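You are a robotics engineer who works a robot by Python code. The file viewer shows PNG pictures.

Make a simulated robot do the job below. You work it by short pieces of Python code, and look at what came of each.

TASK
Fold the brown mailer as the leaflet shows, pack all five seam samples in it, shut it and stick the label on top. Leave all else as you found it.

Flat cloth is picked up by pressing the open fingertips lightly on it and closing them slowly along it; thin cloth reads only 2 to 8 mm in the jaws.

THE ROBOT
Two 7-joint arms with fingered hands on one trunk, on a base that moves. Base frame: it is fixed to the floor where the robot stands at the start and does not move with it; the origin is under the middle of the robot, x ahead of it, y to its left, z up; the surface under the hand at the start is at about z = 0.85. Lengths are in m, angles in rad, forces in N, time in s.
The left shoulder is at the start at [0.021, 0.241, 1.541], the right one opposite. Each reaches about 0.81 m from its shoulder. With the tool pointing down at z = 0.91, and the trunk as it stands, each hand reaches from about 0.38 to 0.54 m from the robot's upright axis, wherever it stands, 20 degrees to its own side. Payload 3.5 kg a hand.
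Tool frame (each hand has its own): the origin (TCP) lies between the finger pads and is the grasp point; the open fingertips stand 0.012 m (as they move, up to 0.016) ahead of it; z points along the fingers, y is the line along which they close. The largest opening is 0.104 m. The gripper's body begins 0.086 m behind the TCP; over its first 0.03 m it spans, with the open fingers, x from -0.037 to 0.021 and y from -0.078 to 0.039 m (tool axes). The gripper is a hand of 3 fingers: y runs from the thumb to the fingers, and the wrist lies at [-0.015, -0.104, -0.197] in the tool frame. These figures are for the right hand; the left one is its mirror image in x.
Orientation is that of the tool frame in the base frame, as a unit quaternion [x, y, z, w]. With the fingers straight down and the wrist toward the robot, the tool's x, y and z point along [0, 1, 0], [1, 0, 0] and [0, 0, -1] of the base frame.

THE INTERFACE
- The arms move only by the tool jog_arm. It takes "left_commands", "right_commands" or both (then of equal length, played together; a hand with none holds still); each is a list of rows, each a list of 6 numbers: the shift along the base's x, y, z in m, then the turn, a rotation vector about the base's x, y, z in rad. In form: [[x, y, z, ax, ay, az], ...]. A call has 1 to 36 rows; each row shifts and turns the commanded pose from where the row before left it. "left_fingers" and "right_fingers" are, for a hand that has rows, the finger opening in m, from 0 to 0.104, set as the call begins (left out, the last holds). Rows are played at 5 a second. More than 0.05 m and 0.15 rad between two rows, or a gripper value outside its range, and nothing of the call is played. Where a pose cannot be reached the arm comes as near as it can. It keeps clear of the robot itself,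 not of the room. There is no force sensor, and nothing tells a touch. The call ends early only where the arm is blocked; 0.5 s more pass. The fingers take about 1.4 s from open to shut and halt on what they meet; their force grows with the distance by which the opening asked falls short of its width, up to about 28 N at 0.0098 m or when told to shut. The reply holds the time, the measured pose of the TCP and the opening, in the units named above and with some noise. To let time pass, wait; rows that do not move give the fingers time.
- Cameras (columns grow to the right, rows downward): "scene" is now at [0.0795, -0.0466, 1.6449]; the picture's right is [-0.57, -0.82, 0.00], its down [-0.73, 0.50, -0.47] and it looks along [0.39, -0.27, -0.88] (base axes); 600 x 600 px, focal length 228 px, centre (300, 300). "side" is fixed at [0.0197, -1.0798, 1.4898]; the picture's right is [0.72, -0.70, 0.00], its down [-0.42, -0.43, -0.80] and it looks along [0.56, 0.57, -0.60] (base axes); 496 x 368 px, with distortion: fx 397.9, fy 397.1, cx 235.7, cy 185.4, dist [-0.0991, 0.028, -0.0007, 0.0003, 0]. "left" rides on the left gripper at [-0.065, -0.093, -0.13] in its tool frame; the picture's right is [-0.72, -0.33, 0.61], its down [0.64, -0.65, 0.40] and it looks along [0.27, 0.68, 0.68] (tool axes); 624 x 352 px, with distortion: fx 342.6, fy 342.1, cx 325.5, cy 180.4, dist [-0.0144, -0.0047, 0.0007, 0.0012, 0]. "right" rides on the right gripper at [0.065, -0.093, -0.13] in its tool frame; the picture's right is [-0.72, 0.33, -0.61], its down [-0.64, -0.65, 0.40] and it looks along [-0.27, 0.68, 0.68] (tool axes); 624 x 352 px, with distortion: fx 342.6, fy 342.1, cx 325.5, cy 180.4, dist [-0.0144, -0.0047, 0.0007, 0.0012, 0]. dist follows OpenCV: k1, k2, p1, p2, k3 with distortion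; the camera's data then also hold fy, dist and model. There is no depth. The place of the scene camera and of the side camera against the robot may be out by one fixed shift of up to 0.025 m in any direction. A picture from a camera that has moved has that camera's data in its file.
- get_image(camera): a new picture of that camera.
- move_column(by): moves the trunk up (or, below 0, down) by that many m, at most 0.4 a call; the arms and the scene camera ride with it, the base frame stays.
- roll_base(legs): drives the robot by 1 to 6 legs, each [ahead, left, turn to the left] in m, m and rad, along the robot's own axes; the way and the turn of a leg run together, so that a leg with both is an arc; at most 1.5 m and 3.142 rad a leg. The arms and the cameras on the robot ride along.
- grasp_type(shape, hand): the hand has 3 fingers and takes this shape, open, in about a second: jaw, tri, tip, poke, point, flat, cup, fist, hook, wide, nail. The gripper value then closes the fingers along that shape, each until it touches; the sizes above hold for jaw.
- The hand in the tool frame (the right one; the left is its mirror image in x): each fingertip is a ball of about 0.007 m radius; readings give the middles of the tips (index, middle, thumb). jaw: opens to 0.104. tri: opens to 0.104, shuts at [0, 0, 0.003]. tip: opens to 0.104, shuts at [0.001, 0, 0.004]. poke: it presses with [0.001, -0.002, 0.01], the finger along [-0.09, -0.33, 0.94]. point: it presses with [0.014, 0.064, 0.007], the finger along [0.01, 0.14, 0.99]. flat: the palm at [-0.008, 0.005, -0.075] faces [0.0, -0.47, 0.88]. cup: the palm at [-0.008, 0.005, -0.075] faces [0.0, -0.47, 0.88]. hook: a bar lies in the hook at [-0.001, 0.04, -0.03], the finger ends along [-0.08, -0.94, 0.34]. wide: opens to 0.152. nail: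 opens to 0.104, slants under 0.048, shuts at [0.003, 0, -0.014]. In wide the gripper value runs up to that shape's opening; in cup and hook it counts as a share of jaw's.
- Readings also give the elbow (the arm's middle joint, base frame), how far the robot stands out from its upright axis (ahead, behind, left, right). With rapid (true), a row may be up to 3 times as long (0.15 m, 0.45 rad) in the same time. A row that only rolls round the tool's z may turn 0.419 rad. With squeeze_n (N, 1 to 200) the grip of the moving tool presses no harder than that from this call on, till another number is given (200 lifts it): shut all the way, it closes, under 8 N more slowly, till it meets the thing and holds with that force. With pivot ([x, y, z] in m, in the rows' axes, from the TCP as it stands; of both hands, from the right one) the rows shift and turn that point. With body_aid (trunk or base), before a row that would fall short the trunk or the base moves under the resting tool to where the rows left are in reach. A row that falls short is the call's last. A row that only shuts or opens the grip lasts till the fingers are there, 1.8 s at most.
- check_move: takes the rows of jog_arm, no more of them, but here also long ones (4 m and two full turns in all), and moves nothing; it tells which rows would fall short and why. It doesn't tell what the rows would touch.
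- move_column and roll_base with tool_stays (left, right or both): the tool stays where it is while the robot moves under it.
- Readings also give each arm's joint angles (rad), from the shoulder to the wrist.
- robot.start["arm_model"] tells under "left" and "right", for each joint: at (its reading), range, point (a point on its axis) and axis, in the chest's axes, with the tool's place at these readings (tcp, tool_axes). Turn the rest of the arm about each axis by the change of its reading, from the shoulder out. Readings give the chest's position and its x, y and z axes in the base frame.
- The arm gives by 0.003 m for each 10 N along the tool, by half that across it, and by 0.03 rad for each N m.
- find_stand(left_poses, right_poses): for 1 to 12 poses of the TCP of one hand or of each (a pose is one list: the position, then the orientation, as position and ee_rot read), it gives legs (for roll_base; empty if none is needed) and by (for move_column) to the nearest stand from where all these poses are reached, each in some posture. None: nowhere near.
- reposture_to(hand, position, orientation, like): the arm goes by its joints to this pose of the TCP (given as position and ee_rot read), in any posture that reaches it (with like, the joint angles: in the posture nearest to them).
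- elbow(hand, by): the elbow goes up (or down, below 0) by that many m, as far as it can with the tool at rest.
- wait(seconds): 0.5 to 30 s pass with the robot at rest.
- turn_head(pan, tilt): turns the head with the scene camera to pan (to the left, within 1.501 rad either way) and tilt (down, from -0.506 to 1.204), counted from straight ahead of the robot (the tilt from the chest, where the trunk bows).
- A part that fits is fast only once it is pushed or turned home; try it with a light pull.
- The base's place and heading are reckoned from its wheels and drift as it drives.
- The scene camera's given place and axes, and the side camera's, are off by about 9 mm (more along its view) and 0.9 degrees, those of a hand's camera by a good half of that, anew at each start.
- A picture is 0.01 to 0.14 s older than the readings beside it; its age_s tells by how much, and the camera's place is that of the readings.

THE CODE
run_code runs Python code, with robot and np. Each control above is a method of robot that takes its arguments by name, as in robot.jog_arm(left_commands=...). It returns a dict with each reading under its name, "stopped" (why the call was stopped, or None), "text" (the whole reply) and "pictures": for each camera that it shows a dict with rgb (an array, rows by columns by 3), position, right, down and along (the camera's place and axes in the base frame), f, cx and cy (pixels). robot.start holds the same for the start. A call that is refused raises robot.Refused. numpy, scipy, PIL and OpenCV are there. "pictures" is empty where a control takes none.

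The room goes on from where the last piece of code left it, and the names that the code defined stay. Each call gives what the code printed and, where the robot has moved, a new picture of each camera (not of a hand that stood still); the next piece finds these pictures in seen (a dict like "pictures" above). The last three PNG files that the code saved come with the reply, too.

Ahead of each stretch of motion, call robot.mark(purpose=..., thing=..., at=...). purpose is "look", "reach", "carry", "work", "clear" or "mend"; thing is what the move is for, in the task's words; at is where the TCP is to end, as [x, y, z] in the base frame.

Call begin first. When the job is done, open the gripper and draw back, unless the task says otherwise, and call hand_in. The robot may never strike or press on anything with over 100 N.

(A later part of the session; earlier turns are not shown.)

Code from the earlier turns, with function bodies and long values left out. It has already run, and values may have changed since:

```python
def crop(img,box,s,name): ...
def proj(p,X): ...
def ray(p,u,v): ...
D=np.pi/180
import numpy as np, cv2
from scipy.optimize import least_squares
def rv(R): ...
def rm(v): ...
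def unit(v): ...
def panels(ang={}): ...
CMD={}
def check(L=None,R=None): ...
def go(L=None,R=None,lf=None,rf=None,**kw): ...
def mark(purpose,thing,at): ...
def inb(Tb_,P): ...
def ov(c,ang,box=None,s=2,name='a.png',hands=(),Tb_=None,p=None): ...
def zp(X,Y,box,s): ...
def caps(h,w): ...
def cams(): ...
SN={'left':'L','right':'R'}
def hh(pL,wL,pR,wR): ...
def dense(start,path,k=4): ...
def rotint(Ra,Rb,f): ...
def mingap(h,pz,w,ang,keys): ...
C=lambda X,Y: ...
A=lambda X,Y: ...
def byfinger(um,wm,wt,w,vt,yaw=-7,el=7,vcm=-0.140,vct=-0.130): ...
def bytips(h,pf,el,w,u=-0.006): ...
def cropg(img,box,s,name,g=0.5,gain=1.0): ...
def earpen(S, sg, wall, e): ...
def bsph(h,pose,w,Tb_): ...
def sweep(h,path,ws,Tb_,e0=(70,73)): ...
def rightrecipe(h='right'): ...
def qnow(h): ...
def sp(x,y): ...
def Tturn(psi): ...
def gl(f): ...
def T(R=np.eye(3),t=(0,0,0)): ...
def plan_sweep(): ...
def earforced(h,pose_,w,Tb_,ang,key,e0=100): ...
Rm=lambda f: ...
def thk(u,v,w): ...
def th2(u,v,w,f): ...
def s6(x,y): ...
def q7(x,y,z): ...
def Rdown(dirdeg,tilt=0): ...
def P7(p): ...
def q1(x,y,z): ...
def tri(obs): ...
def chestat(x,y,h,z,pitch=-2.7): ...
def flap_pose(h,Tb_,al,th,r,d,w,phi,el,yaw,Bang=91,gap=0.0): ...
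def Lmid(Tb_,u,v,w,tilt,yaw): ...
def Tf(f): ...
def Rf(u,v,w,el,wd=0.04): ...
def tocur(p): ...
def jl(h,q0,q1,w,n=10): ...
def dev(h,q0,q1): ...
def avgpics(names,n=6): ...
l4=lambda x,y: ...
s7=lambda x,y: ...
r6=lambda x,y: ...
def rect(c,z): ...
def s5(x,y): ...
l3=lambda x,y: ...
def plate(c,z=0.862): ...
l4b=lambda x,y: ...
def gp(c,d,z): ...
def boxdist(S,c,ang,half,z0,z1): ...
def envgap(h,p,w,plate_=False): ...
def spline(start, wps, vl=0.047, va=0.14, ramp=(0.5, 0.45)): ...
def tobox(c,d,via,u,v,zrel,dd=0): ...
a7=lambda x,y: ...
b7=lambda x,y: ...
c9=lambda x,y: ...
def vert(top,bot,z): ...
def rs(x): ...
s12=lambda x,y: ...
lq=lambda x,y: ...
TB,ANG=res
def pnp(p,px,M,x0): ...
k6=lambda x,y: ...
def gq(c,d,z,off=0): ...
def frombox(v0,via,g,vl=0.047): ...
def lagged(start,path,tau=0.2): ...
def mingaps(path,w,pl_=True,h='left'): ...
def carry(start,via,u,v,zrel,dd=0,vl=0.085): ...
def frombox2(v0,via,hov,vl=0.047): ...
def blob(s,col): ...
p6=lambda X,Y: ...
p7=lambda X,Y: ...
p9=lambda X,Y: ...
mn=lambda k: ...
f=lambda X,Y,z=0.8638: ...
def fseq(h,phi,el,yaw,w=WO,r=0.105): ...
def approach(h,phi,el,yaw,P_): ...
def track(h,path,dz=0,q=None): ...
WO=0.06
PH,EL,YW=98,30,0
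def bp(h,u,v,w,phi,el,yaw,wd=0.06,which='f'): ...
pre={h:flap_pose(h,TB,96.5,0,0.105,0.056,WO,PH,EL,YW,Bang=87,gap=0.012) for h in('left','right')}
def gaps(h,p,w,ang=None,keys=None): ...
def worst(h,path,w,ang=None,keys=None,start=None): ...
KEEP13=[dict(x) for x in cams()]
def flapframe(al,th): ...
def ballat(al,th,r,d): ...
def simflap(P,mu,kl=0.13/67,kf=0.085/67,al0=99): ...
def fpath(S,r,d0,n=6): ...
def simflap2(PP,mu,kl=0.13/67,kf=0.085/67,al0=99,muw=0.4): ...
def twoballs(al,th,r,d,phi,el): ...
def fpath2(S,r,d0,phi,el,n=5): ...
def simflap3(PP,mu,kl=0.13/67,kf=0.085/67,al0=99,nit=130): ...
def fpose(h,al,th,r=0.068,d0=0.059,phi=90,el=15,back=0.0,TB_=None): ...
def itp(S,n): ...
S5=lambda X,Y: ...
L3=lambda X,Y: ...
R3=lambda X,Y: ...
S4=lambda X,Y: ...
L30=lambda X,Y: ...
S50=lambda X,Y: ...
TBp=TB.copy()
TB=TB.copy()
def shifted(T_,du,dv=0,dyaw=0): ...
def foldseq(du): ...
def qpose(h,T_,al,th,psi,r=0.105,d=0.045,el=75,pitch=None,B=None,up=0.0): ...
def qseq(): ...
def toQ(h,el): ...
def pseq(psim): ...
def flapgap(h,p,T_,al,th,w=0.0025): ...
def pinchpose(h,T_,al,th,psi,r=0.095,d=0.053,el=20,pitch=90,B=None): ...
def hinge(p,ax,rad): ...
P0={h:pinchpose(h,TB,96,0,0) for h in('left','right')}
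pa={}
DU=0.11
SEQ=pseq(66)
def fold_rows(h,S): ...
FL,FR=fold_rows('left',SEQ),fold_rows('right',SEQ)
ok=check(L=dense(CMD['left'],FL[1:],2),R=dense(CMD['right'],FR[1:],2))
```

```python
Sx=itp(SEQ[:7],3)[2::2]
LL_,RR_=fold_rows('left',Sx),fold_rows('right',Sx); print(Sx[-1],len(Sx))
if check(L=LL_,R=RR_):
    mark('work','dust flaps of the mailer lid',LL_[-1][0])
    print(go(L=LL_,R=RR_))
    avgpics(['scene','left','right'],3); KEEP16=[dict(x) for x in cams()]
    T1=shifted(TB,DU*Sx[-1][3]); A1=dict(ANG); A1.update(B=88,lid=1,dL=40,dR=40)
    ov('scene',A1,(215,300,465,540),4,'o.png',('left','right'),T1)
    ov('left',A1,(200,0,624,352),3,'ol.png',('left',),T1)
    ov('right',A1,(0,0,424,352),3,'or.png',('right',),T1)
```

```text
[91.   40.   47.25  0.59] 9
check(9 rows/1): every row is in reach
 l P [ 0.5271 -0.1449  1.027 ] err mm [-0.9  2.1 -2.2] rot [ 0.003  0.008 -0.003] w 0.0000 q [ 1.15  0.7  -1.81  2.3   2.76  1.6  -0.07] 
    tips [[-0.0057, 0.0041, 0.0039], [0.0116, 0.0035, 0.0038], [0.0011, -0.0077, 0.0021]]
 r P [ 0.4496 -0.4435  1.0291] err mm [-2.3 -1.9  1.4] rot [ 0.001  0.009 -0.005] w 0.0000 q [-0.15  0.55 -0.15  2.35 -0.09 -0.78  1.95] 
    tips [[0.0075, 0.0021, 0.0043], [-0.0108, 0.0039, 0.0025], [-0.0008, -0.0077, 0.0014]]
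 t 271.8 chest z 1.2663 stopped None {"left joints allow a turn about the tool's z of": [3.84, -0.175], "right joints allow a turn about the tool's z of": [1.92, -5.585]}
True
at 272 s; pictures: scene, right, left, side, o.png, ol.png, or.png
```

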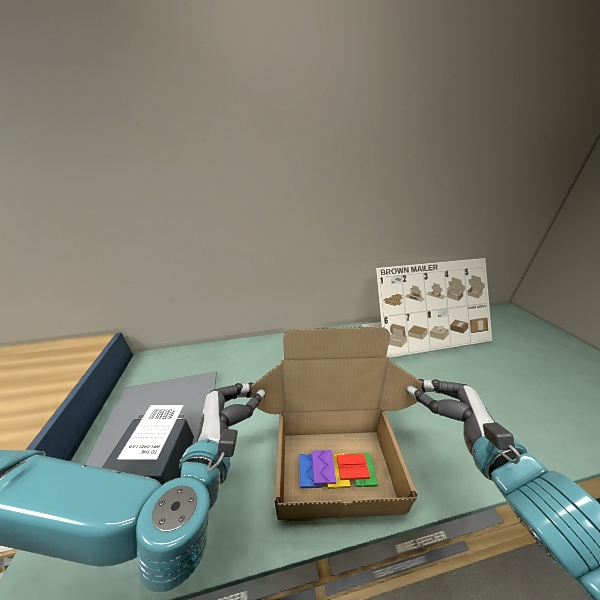

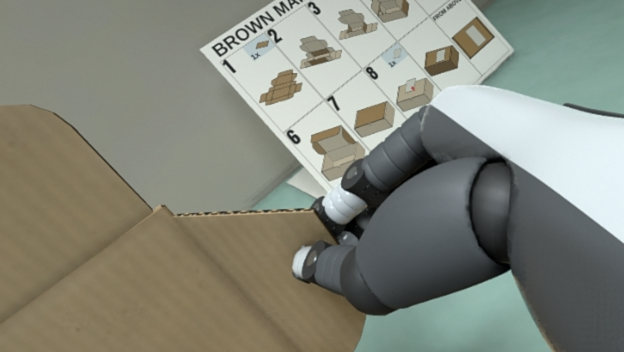

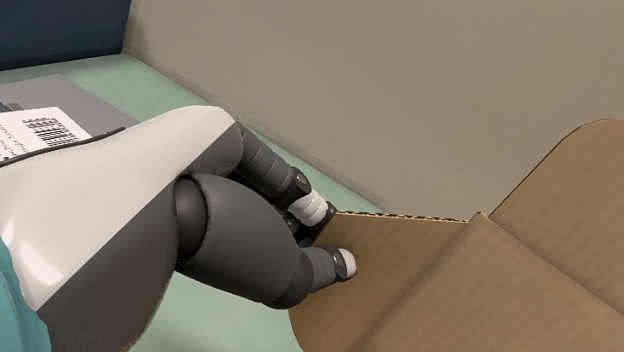

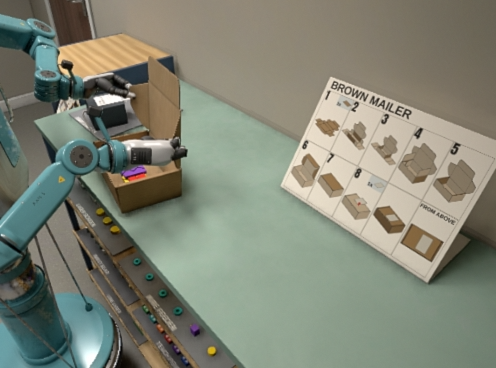

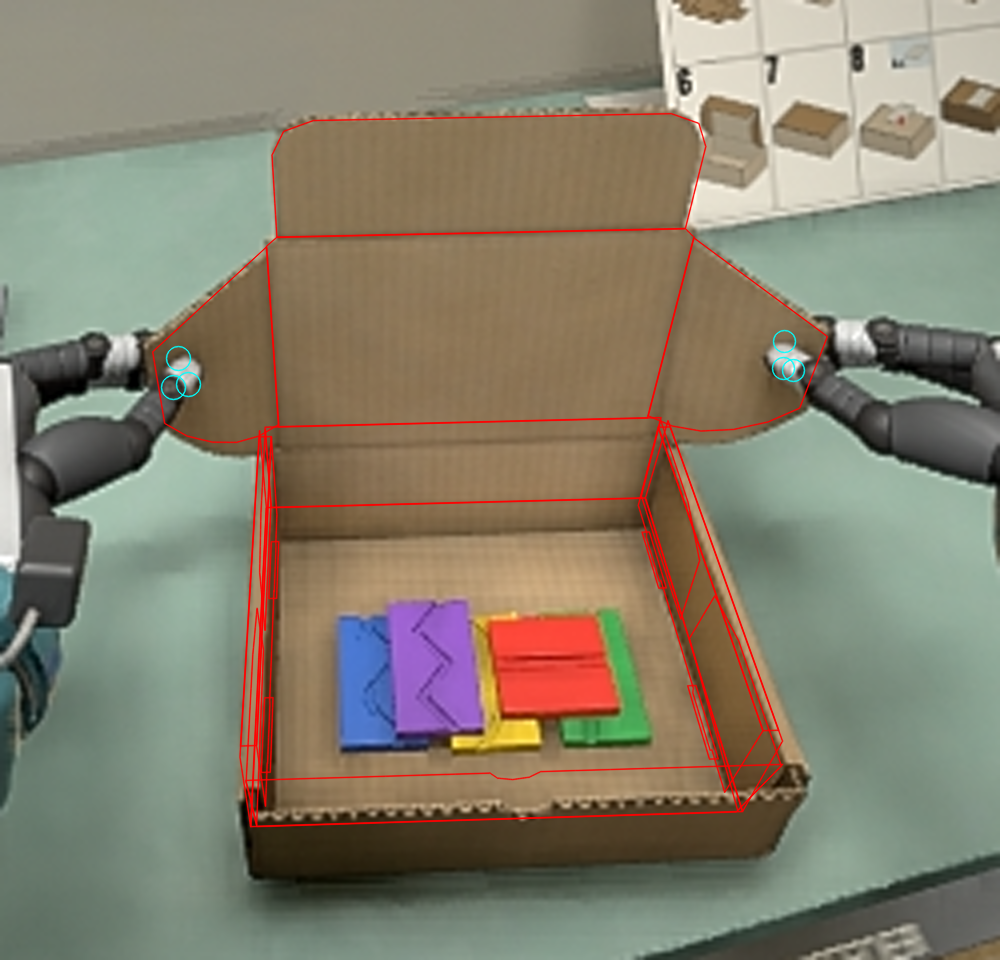

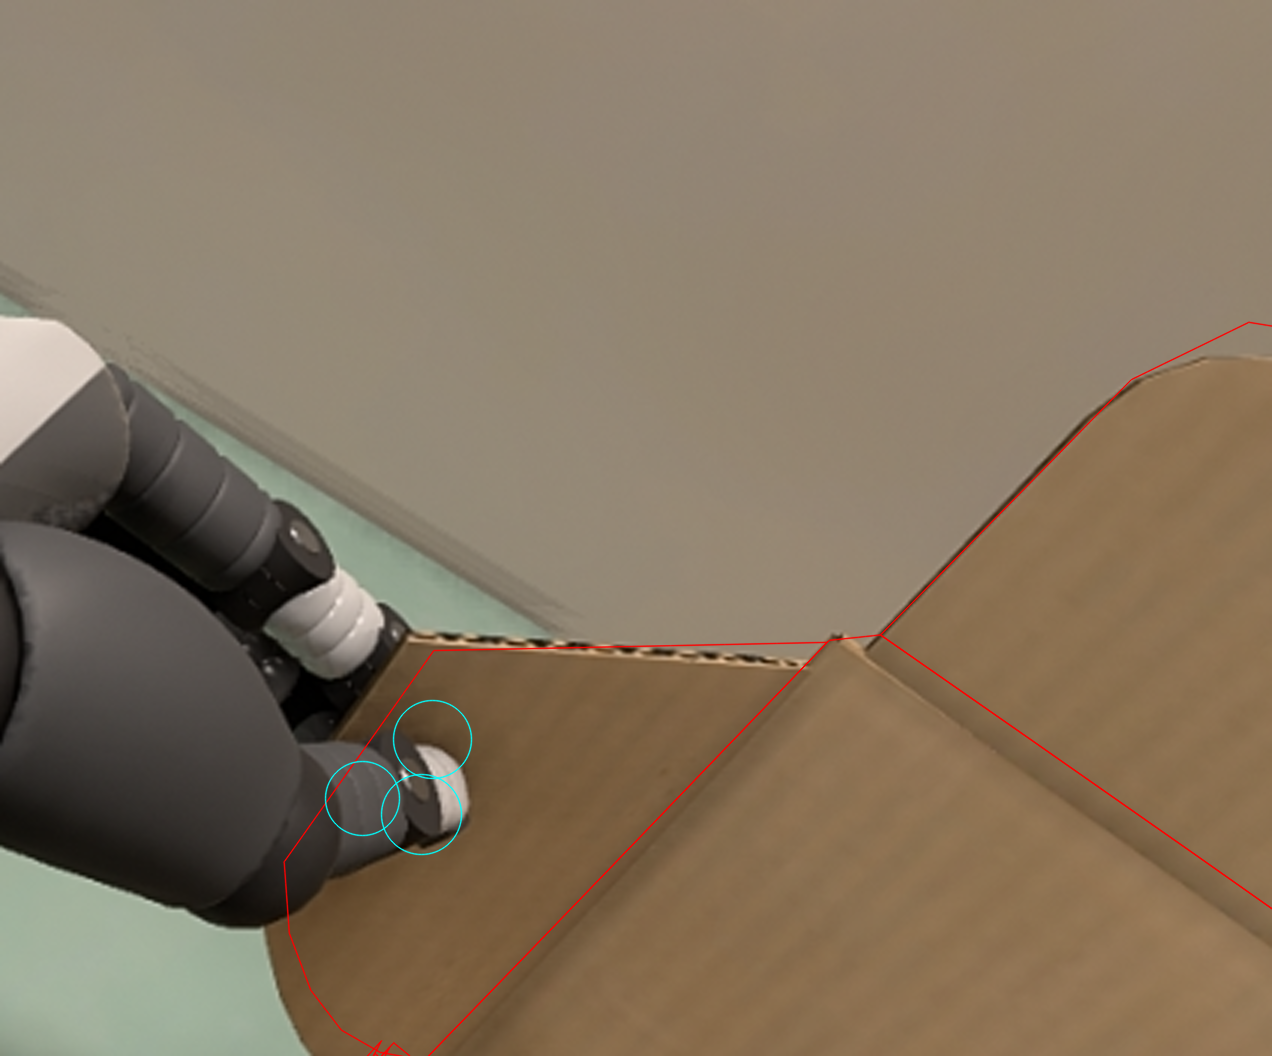

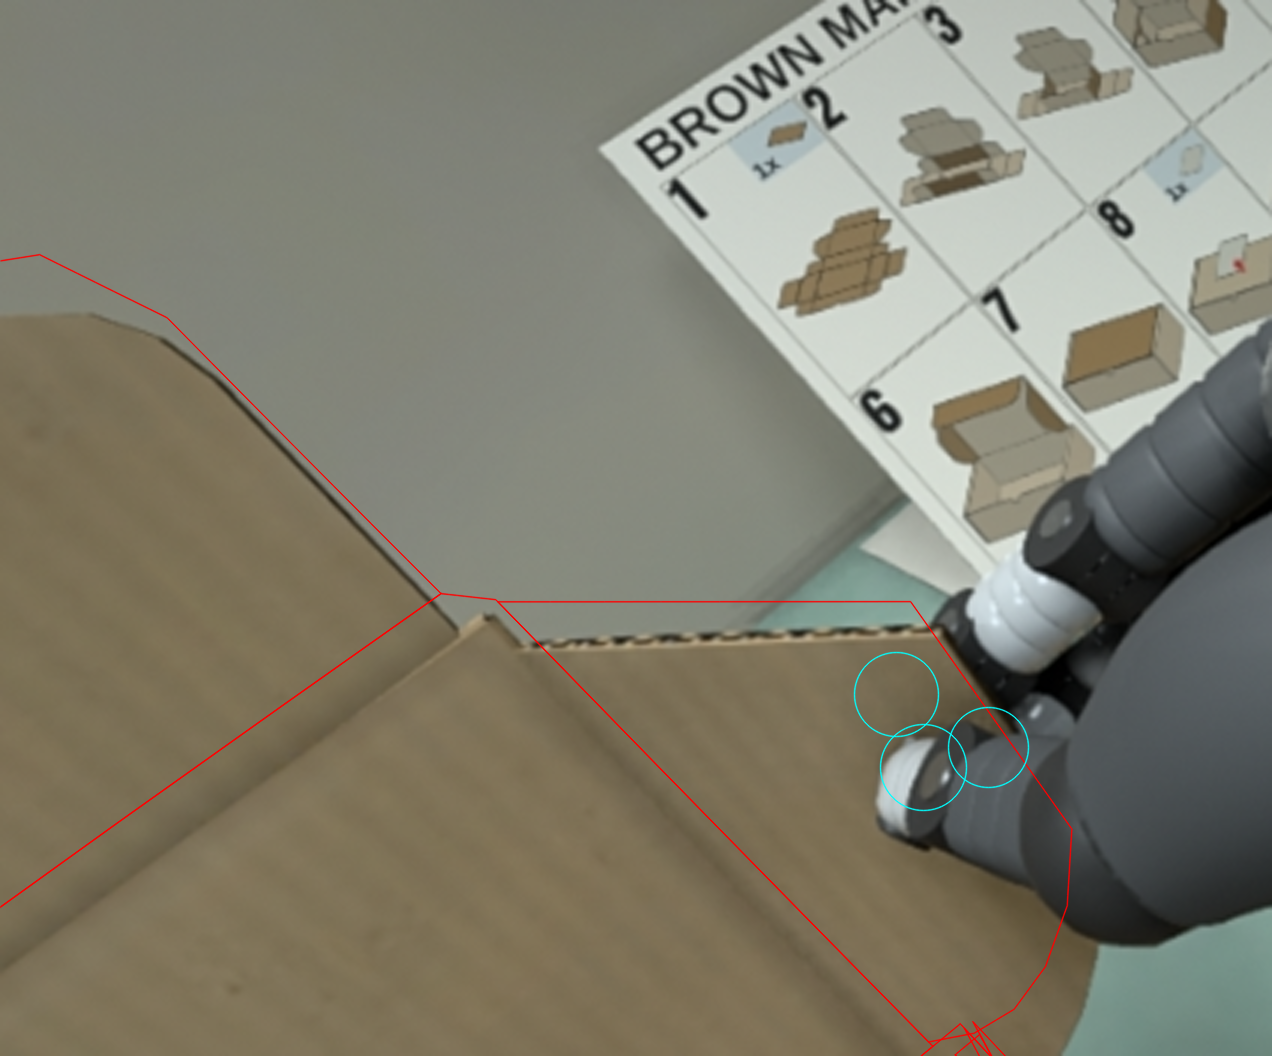

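```python
crop(KEEP16[0]['rgb'],(235,315,445,535),5,'s.png')
avgpics(['side'],4); crop(cams()[3]['rgb'],(70,45,210,225),6,'sd.png')
```

```text
at 272 s; pictures: s.png, sd.png
```

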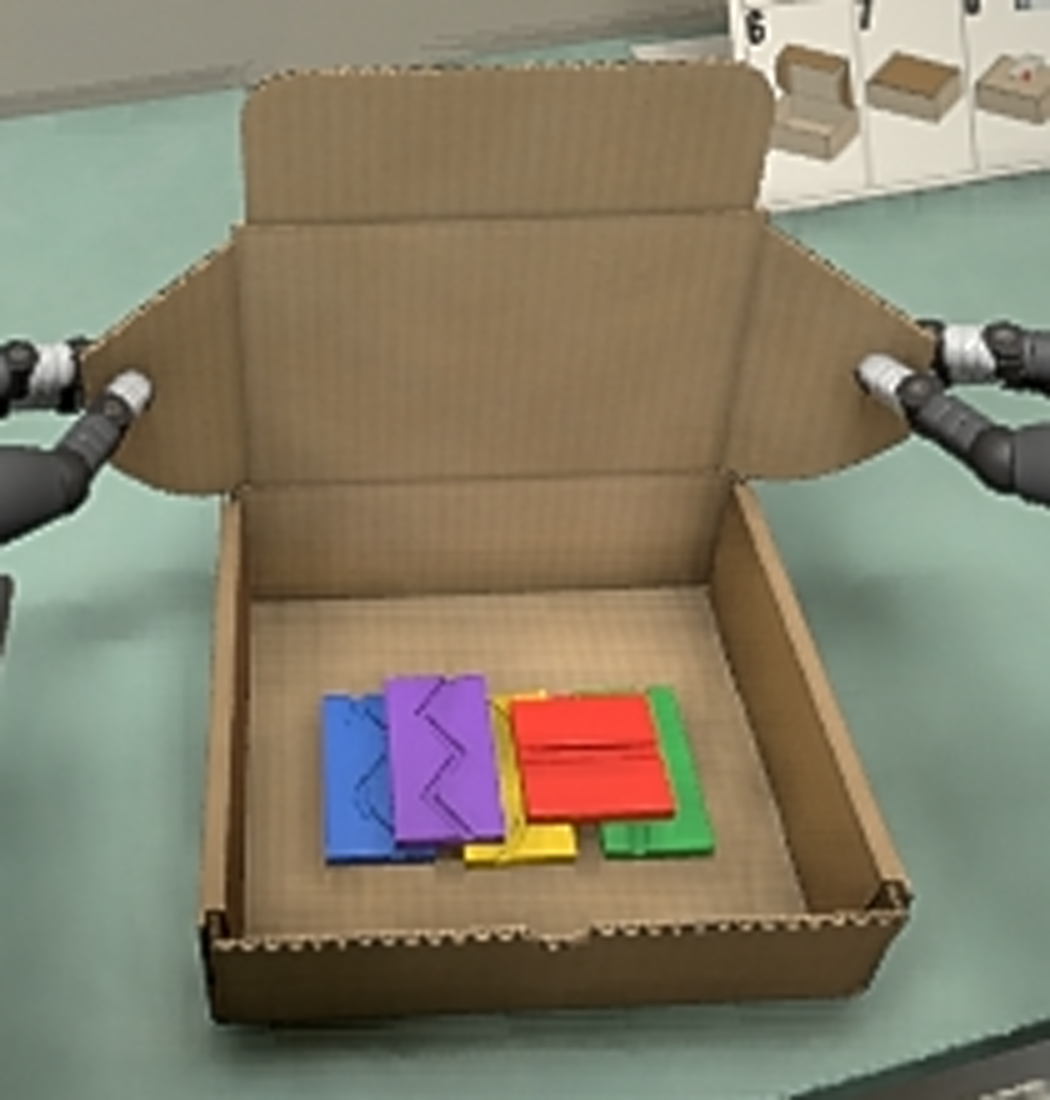

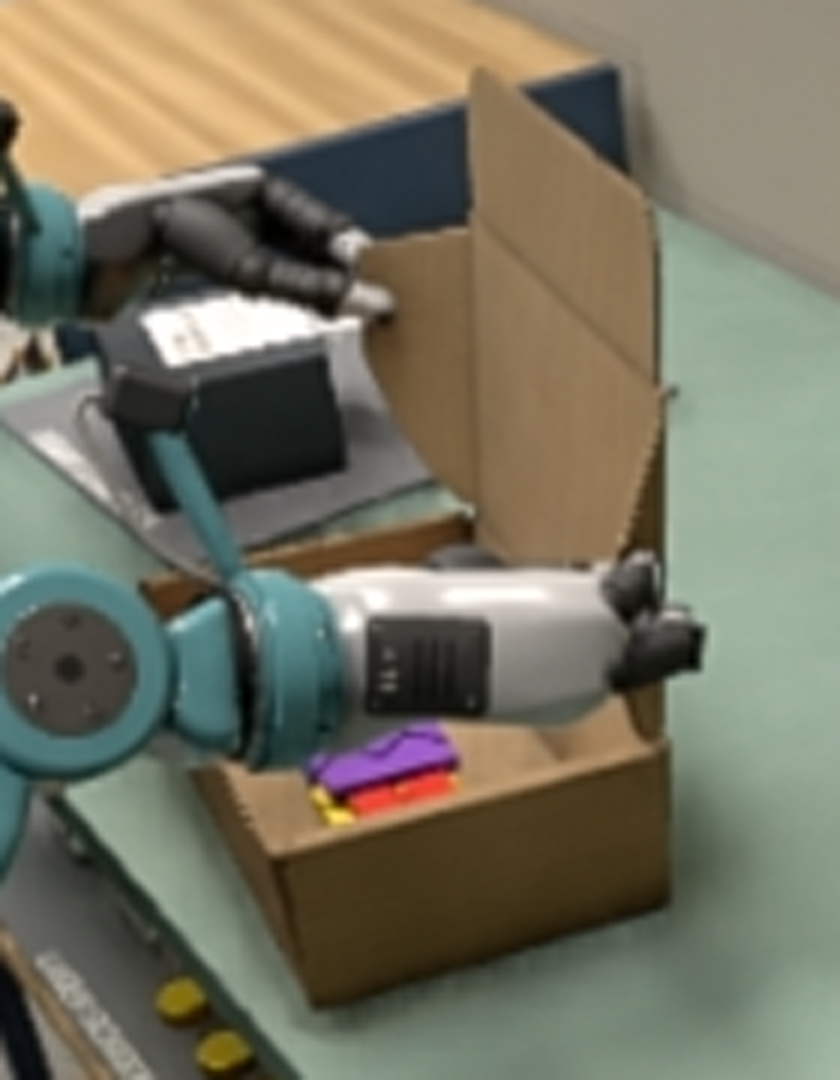

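```python
def fit6(obs,T0,a0,groups,free=(0,1,2,3,4,5),verbose=True):
    def un(x):
        Tn=T0.copy(); y=np.zeros(6); y[list(free)]=x[:len(free)]
        Tn[:3,:3]=T0[:3,:3]@rm(y[3:]*D); Tn[:3,3]=T0[:3,3]+T0[:3,:3]@y[:3]*0.001; a=dict(a0); a.update(zip(groups,x[len(free):])); return Tn,a,y
    def res(x):
        Tn,a,y=un(x); Pn=panels(a); r=[]
        for p,px,pan,uv in obs:
            M=Tn@Pn[pan][0]; uv=np.array(uv,float)
            if uv.ndim==1: r+=list(proj(p,(M@np.r_[uv[:2],uv[2] if len(uv)>2 else 0,1])[:3])-np.array(px))
            else:
                A_,B2=[(M@np.r_[q[:2],q[2] if len(q)>2 else 0,1])[:3]-p['position'] for q in uv]; n=unit(np.cross(A_,B2)); r+=[p['f']*(ray(p,*px)@n),0]
        return np.r_[r,(x-x0)*0.005]
    x0=np.r_[np.zeros(len(free)),[a0.get(g,0) for g in groups]]; s_=least_squares(res,x0); Tn,a,y=un(s_.x)
    if verbose: print('du dv dw(mm) roll pitch yaw',y.round(1),{g:round(float(a[g]),1) for g in groups},'res',np.hypot(*s_.fun[:2*len(obs)].reshape(-1,2).T).round(1))
    return Tn,a
s=KEEP16[0]; S5b=lambda X,Y:zp(X,Y,(235,315),5)
def sobs(s,Zf,p):
    o=[('B',(0.0775,0.1105)),('B',(0.0775,-0.1105)),('lid',(0.3075,0.103)),('lid',(0.3075,-0.103)),('tuck',((0.3765,0.08),(0.3765,-0.08))),('tuck',((0.3765,0.08),(0.3765,-0.08))),('dL',(0.278,0.1775)),('dR',(0.278,-0.1775)),
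       ('lid',((0.156,0.1),(0.156,-0.1))),('lid',((0.156,0.1),(0.156,-0.1))),('F',(-0.156,0.1165)),('F',(-0.156,-0.1165)),('F',(-0.0775,0.119,-0.0025)),('F',(-0.0775,-0.119,-0.0025))]
    return [(s,Zf(*q),*k) for q,k in zip(p,o) if q is not None]
ob1=sobs(s,S5b,[(250,601),(708,585),(246,227),(756,211),(290,76),(730,65),(86,360),(934,337),(250,486),(720,472),(216,943),(906,913),(214,1022),(866,992)])
ob0=sobs(KEEP13[0],S50,[(299,598),(739,593),(296,234),(785,227),(330,87),(760,79),(128,293),(941,281),(300,493),(760,486),(249,919),(912,908),(252,988),(872,978)])
A0=dict(ANG); A0.update(dL=35,dR=35)
_=fit6(ob0,TBp,ANG,['lid','dL','dR','F','tuck'])
T1f,A1f=fit6(ob1,TBp,A0,['lid','dL','dR','F','tuck'])
_=fit6(ob0,TBp,ANG,['lid','dL','dR','F','tuck'],free=(0,1,5))
_=fit6(ob1,TBp,A0,['lid','dL','dR','F','tuck'],free=(0,1,5))
```

```text
du dv dw(mm) roll pitch yaw [ 1.8 -1.1  0.5 -0.3  2.6 -1.2] {'lid': -0.6, 'dL': 0.5, 'dR': -0.9, 'F': 82.3, 'tuck': -5.3} res [0.4 0.9 0.1 0.6 0.2 0.2 0.2 0.6 0.5 0.3 0.4 0.5 1.  0.8]
du dv dw(mm) roll pitch yaw [-21.9  -5.4   3.2  -0.4   4.5   0.1] {'lid': 1.7, 'dL': 34.6, 'dR': 37.7, 'F': 83.0, 'tuck': -2.6} res [0.8 1.1 0.4 0.6 0.2 0.2 0.1 0.5 0.  0.4 1.  0.8 1.  0.9]
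du dv dw(mm) roll pitch yaw [ 2.3 -0.9  0.   0.   0.  -1. ] {'lid': -3.3, 'dL': 0.7, 'dR': -2.0, 'F': 85.5, 'tuck': -3.3} res [0.6 1.4 0.2 0.3 0.3 0.3 0.6 1.3 0.2 0.1 0.3 0.2 1.4 1.5]
du dv dw(mm) roll pitch yaw [-20.3  -5.5   0.    0.    0.    0.5] {'lid': -3.9, 'dL': 35.4, 'dR': 40.4, 'F': 88.4, 'tuck': 1.0} res [1.4 2.2 1.  0.7 0.1 0.1 0.1 1.3 0.8 0.2 0.5 1.  2.  2.4]
at 272 s; pictures: none, as the robot has not moved
```

```python
def rows2(h,S): return [pinchpose(h,shifted(TB,du),al,th,psi,d=0.052) for al,th,psi,du in S]
S2_=[(95,47,50.5,0.060),(95,54,54,0.067),(94,61,57,0.075),(93.5,68,59.5,0.082),(92.5,75,61.5,0.089),(91,82,63,0.095),(89.5,88,64.5,0.10),(87.5,94,65.5,0.103),(85,99,66,0.105)]
S3_=[(80,99,66,0.105),(74,99,66,0.105),(68,99,66,0.105),(62,99,66,0.105),(56,99,66,0.105),(52,99,66,0.105)]
LL_,RR_=rows2('left',S2_),rows2('right',S2_)
print([inb(TB,p[0]).round(4) for p in [CMD['left']]+LL_]); print(min(hh(a,0.003,b,0.003) for a,b in zip(LL_,RR_)))
ok=check(L=LL_+rows2('left',S3_),R=RR_+rows2('right',S3_))
if ok:
    print(go(L=LL_,R=RR_,lf=0.0,rf=0.0,squeeze_n=10))
    avgpics(['scene','left','right'],3); KEEP17=[dict(x) for x in cams()]
    T1=shifted(TB,0.105); A1=dict(ANG); A1.update(B=89,lid=6,dL=97,dR=97)
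    ov('scene',A1,(215,280,465,520),4,'o.png',('left','right'),T1)
    crop(cams()[0]['rgb'],(235,290,445,510),5,'s.png')
```

```text
[array([0.1114, 0.1521, 0.1767]), array([0.1101, 0.147 , 0.179 ]), array([0.1128, 0.142 , 0.1793]), array([0.1152, 0.1366, 0.179 ]), array([0.1183, 0.1308, 0.1789]), array([0.1211, 0.1247, 0.1782]), array([0.1227, 0.1185, 0.177 ]), array([0.1242, 0.113 , 0.1757]), array([0.1234, 0.1075, 0.1738]), array([0.1211, 0.1029, 0.1713])]
0.06062771473826919
check(15 rows/1): every row is in reach
 l P [ 0.5243 -0.1926  1.0252] err mm [-0.9  4.5  1.4] rot [0.001 0.002 0.018] w 0.0000 q [ 0.87  0.27 -1.51  2.01  2.62  1.96 -0.28] 
    tips [[-0.0054, 0.0051, 0.0034], [0.0111, 0.0036, 0.0042], [-0.0007, -0.0098, 0.0031]]
 r P [ 0.4709 -0.3998  1.0245] err mm [-2.8 -3.4  2.2] rot [ 0.002 -0.002 -0.016] w 0.0000 q [-0.04  0.19 -0.46  2.28 -0.75 -1.11  2.14] 
    tips [[0.0079, 0.0036, 0.005], [-0.0108, 0.0035, 0.0032], [0.0016, -0.0102, 0.003]]
 t 274.1 chest z 1.2665 stopped None {"left joints allow a turn about the tool's z of": [3.84, -1.222], "right joints allow a turn about the tool's z of": [0.524, -3.665]}
True
at 274 s; pictures: scene, right, left, side, o.png, s.png
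```

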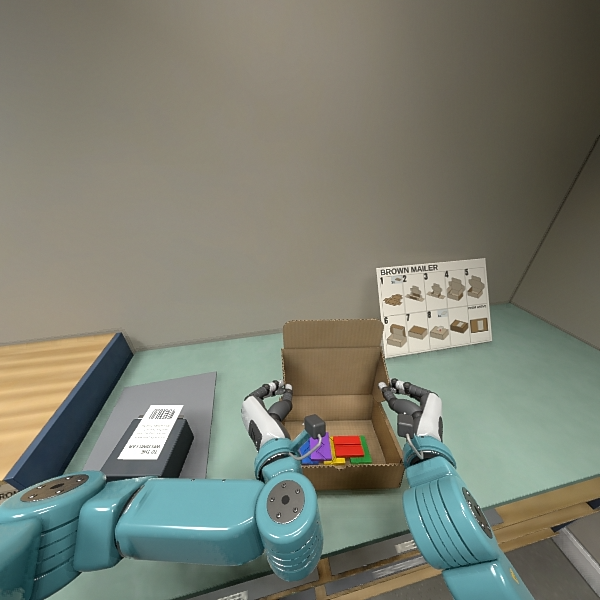

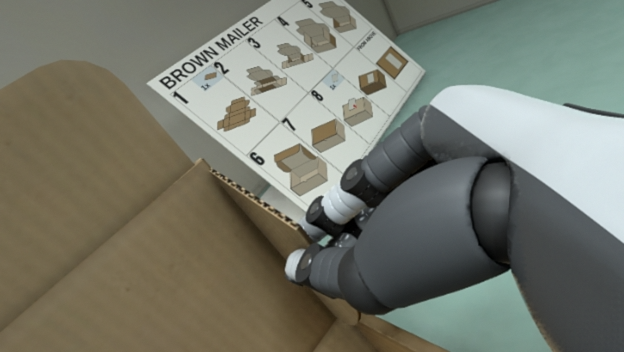

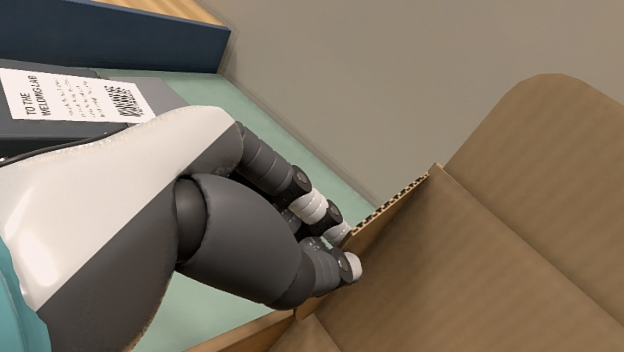

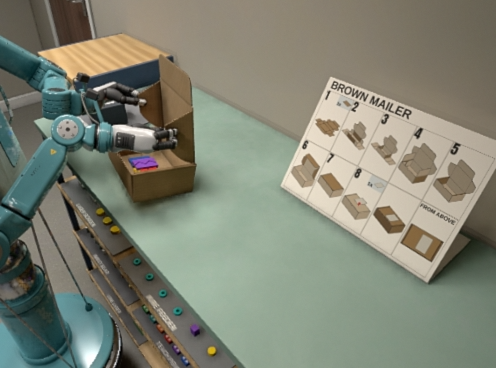

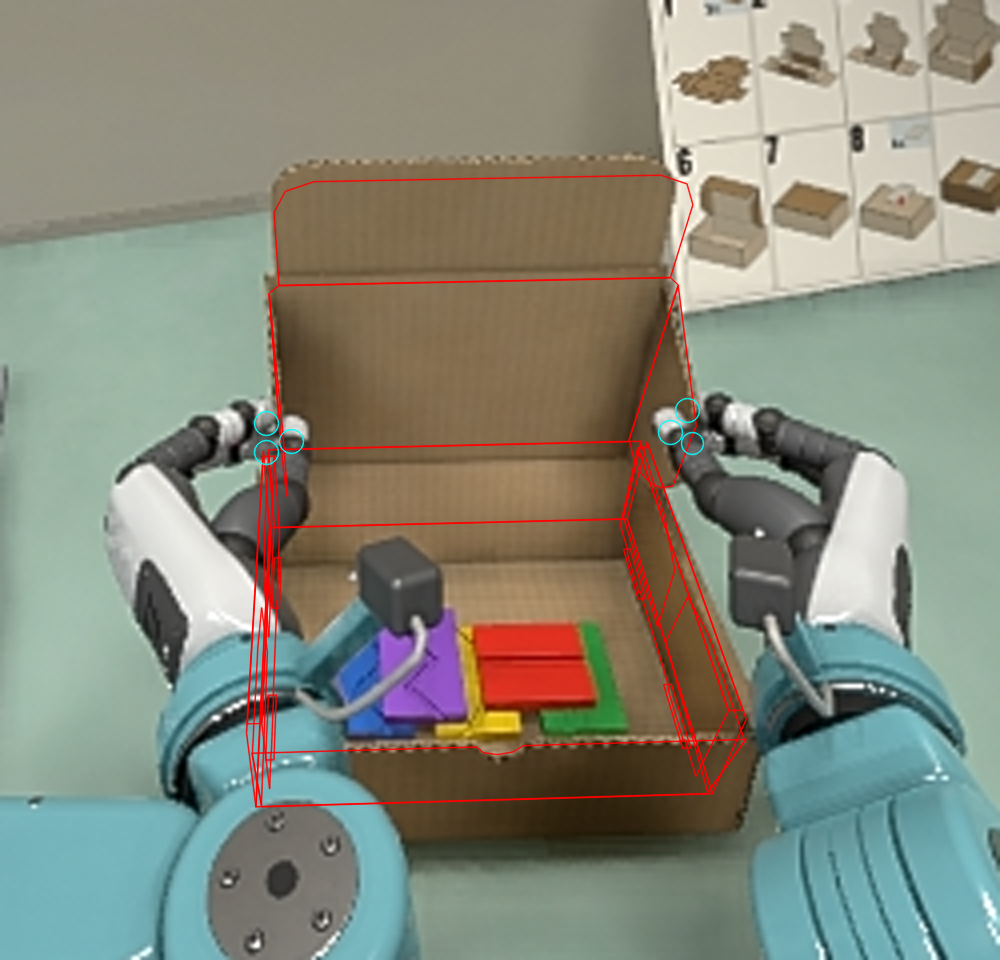

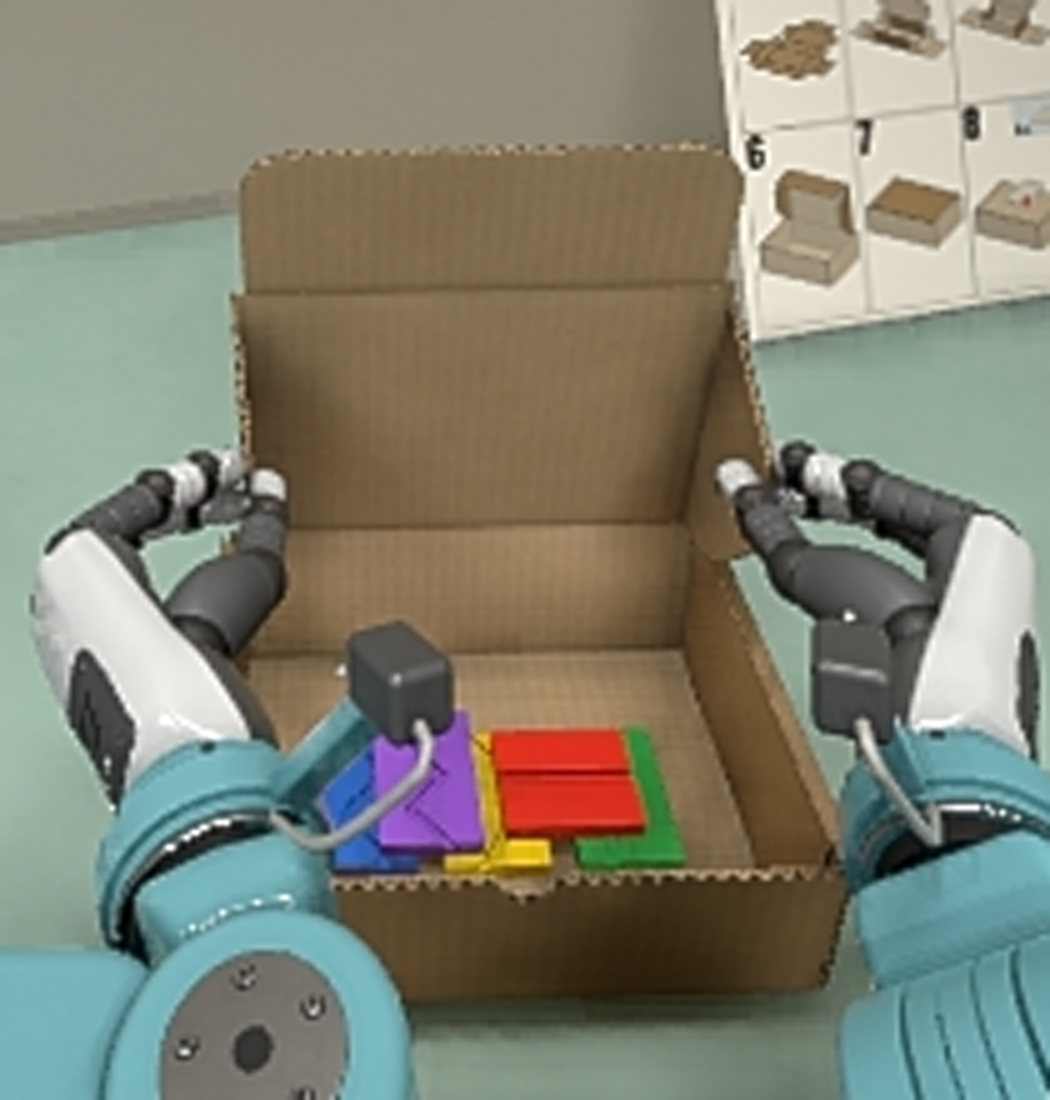

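```python
s=KEEP17[0]; S5c=lambda X,Y:zp(X,Y,(235,290),5)
ob2=sobs(s,S5c,[None,(683,651),(246,296),(726,286),(290,159),(700,150),None,None,(300,528),(680,523),None,(843,872),None,(826,988)])
ob2+=[(s,S5c(340,879),'F',((-0.156,0.1),(-0.156,-0.1))),(s,S5c(420,998),'F',((-0.0775,0.1,-0.0025),(-0.0775,-0.1,-0.0025))),(s,S5c(270,660),'B',((0.0775,0.1),(0.0775,-0.1))),(s,S5c(523,896),'F',(-0.148,0.0))]
A0=dict(ANG); A0.update(dL=90,dR=90,F=83,tuck=-4)
T2f,A2f=fit6(ob2,TBp,A0,['lid','tuck'])
crop(KEEP17[1]['rgb'],(180,100,500,352),4,'l.png'); crop(KEEP17[2]['rgb'],(150,100,470,352),4,'r.png')
avgpics(['side'],4); crop(cams()[3]['rgb'],(80,45,220,225),6,'sd.png')
```

```text
du dv dw(mm) roll pitch yaw [13.8 -2.7  8.8 -1.  10.6 -1.6] {'lid': 11.2, 'tuck': -3.3} res [0.4 0.2 0.9 0.  0.  0.4 0.1 1.5 1.1 0.3 0.2 0.6 1.1]
at 274 s; pictures: l.png, r.png, sd.png
```

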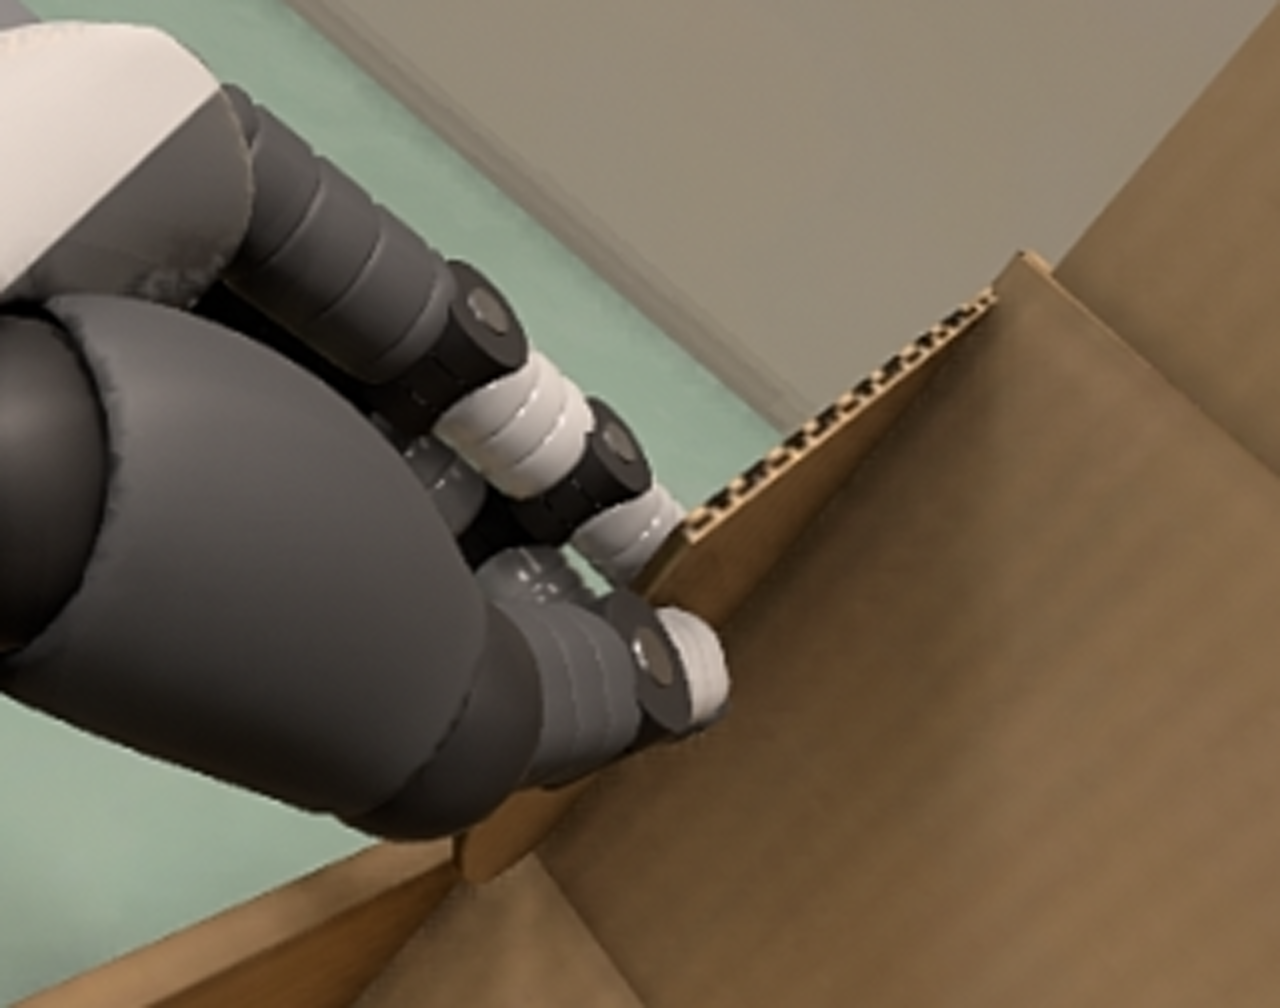

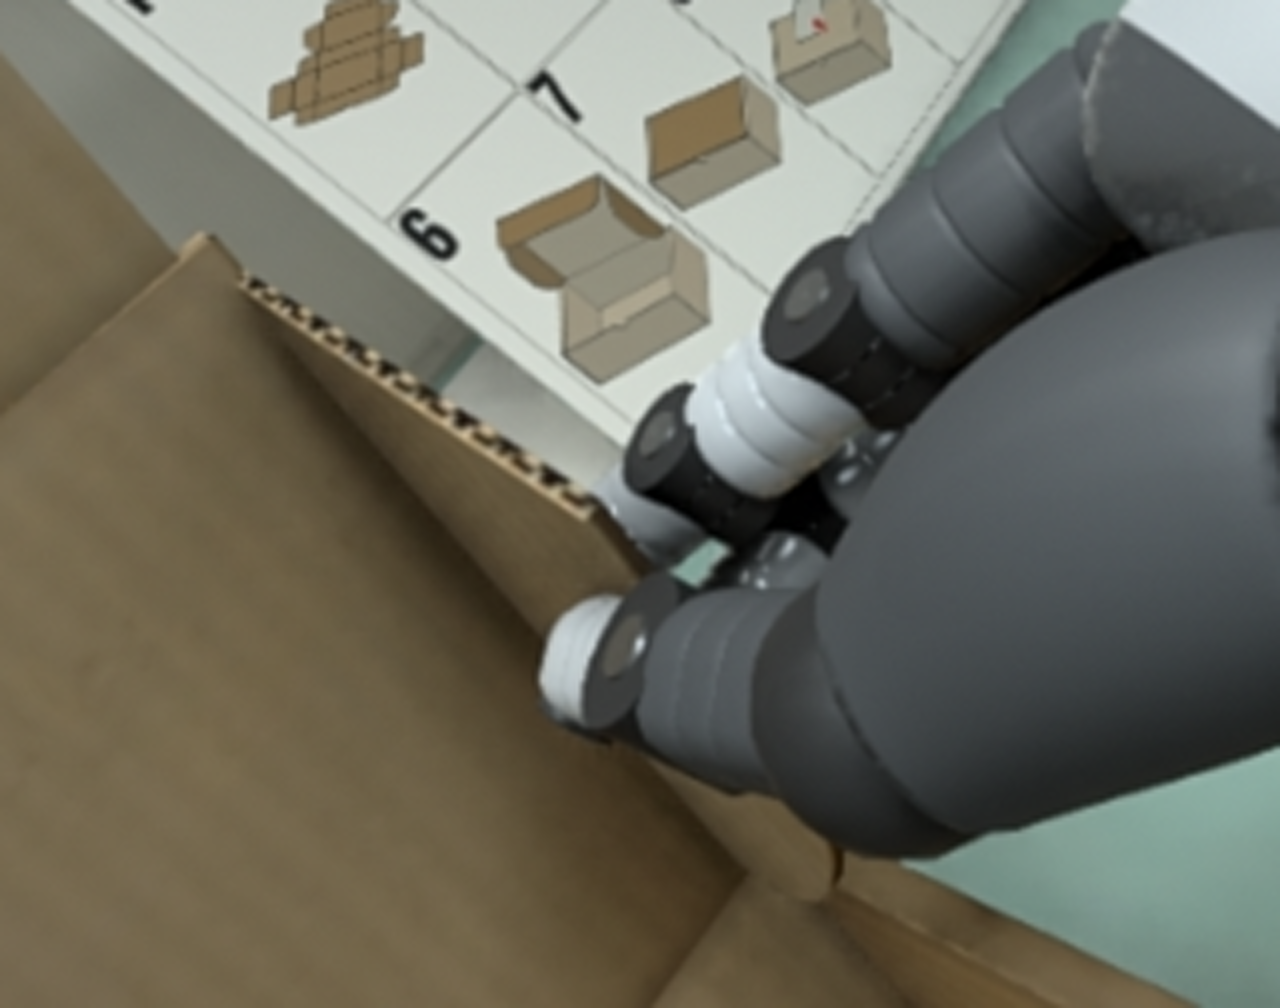

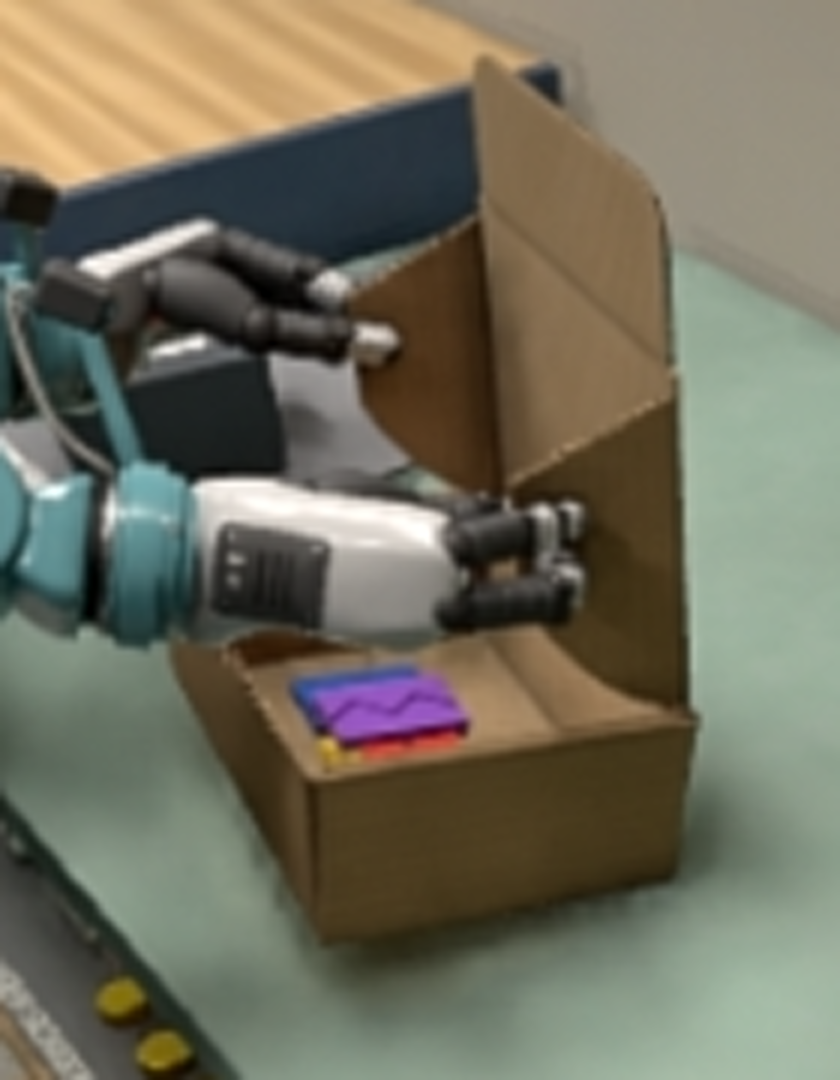

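```python
DUF=0.081
S3a=[(85,99,66,0.097),(84.5,99,66,0.089),(83,99,66,0.083),(79,99,66,DUF),(75,99,66,DUF),(71,99,66,DUF),(68,99,66,DUF)]
S3b=[(63,99,66,DUF),(58,99,66,DUF),(53,99,66,DUF),(50,99,66,DUF)]
LL_,RR_=rows2('left',S3a),rows2('right',S3a)
print([inb(TB,p[0]).round(4) for p in [CMD['left']]+LL_+rows2('left',S3b)])
ok=check(L=LL_+rows2('left',S3b),R=RR_+rows2('right',S3b))
if ok:
    mark('work','lid of the mailer',LL_[-1][0])
    print(go(L=LL_,R=RR_))
    avgpics(['scene','left','right','side'],3); KEEP18=[dict(x) for x in cams()]
    crop(KEEP18[1]['rgb'],(180,100,500,352),4,'l.png'); crop(KEEP18[2]['rgb'],(150,100,470,352),4,'r.png'); crop(KEEP18[3]['rgb'],(80,45,220,225),6,'sd.png')
```

```text
[array([0.1211, 0.1029, 0.1713]), array([0.1131, 0.1029, 0.1713]), array([0.1042, 0.1029, 0.1708]), array([0.0955, 0.1029, 0.1692]), array([0.0868, 0.1029, 0.1646]), array([0.0811, 0.1029, 0.1596]), array([0.0758, 0.1029, 0.1542]), array([0.0721, 0.1029, 0.15  ]), array([0.0664, 0.1029, 0.1424]), array([0.0614, 0.1029, 0.1344]), array([0.0571, 0.1029, 0.126 ]), array([0.0549, 0.1029, 0.1208])]
check(11 rows/1): left hand would fall short: row 9, 10, 11 (row 9: the arm would meet the robot's body; short by 0.01 m and 0.0 rad; the last pose is in reach with the trunk moved by 0.05 m; with body_aid the robot looks for a place from which the rows are in reach)
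at 274 s; pictures: scene, side
```

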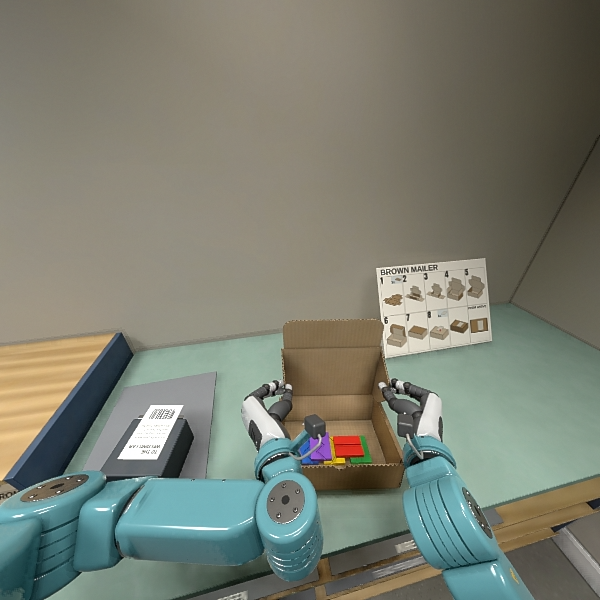

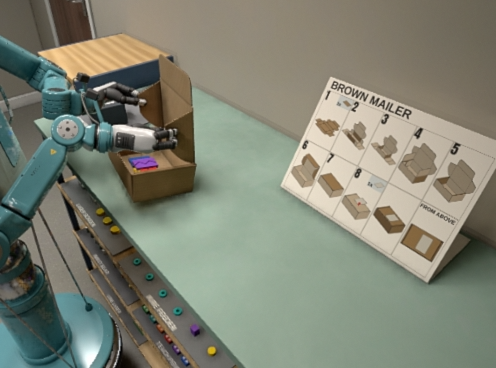

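```python
def rows3(h,S): return [pinchpose(h,shifted(TB,du),al,th,psi,d=0.052,el=el,pitch=pi_) for al,th,psi,du,el,pi_ in S]
ALS=[85,84.5,83,79,75,71,68,63,58,53,50]; DUS=[0.097,0.089,0.083]+[DUF]*8
def variant(psi1,el1,pi1,ddu=0):
    k=np.clip((83-np.array(ALS))/33,0,1)
    return [(a,99,66+(psi1-66)*t,du+ddu*t,20+(el1-20)*t,90+(pi1-90)*t) for a,du,t in zip(ALS,DUS,k)]
for v in [(60,20,90),(56,20,90),(66,28,90),(62,25,90),(66,20,80),(60,20,80),(66,20,90,0.012)]:
    S=variant(*v); print(v,end=' '); check(L=rows3('left',S),R=rows3('right',S))
```

```text
(60, 20, 90) check(11 rows/1): left hand would fall short: row 9, 10 (row 9: the arm would meet the robot's body; short by 0.007 m and 0.017 rad; another posture of the arm reaches the last pose; with body_aid the robot looks for a place from which the rows are in reach)
(56, 20, 90) check(11 rows/1): every row is in reach
(66, 28, 90) check(11 rows/1): left hand would fall short: row 8, 9, 10, 11 (row 8: the arm would meet the robot's body; short by 0.003 m and 0.0 rad; the last pose is in reach with the trunk moved by 0.05 m; with body_aid the robot looks for a place from which the rows are in reach)
(62, 25, 90) check(11 rows/1): left hand would fall short: row 8, 9, 10, 11 (row 8: the arm would meet the robot's body; short by 0.003 m and 0.0 rad; the last pose is in reach with the trunk moved by 0.05 m; with body_aid the robot looks for a place from which the rows are in reach)
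(66, 20, 80) check(11 rows/1): every row is in reach
(60, 20, 80) check(11 rows/1): every row is in reach
(66, 20, 90, 0.012) check(11 rows/1): every row is in reach
at 274 s; pictures: scene, side
```

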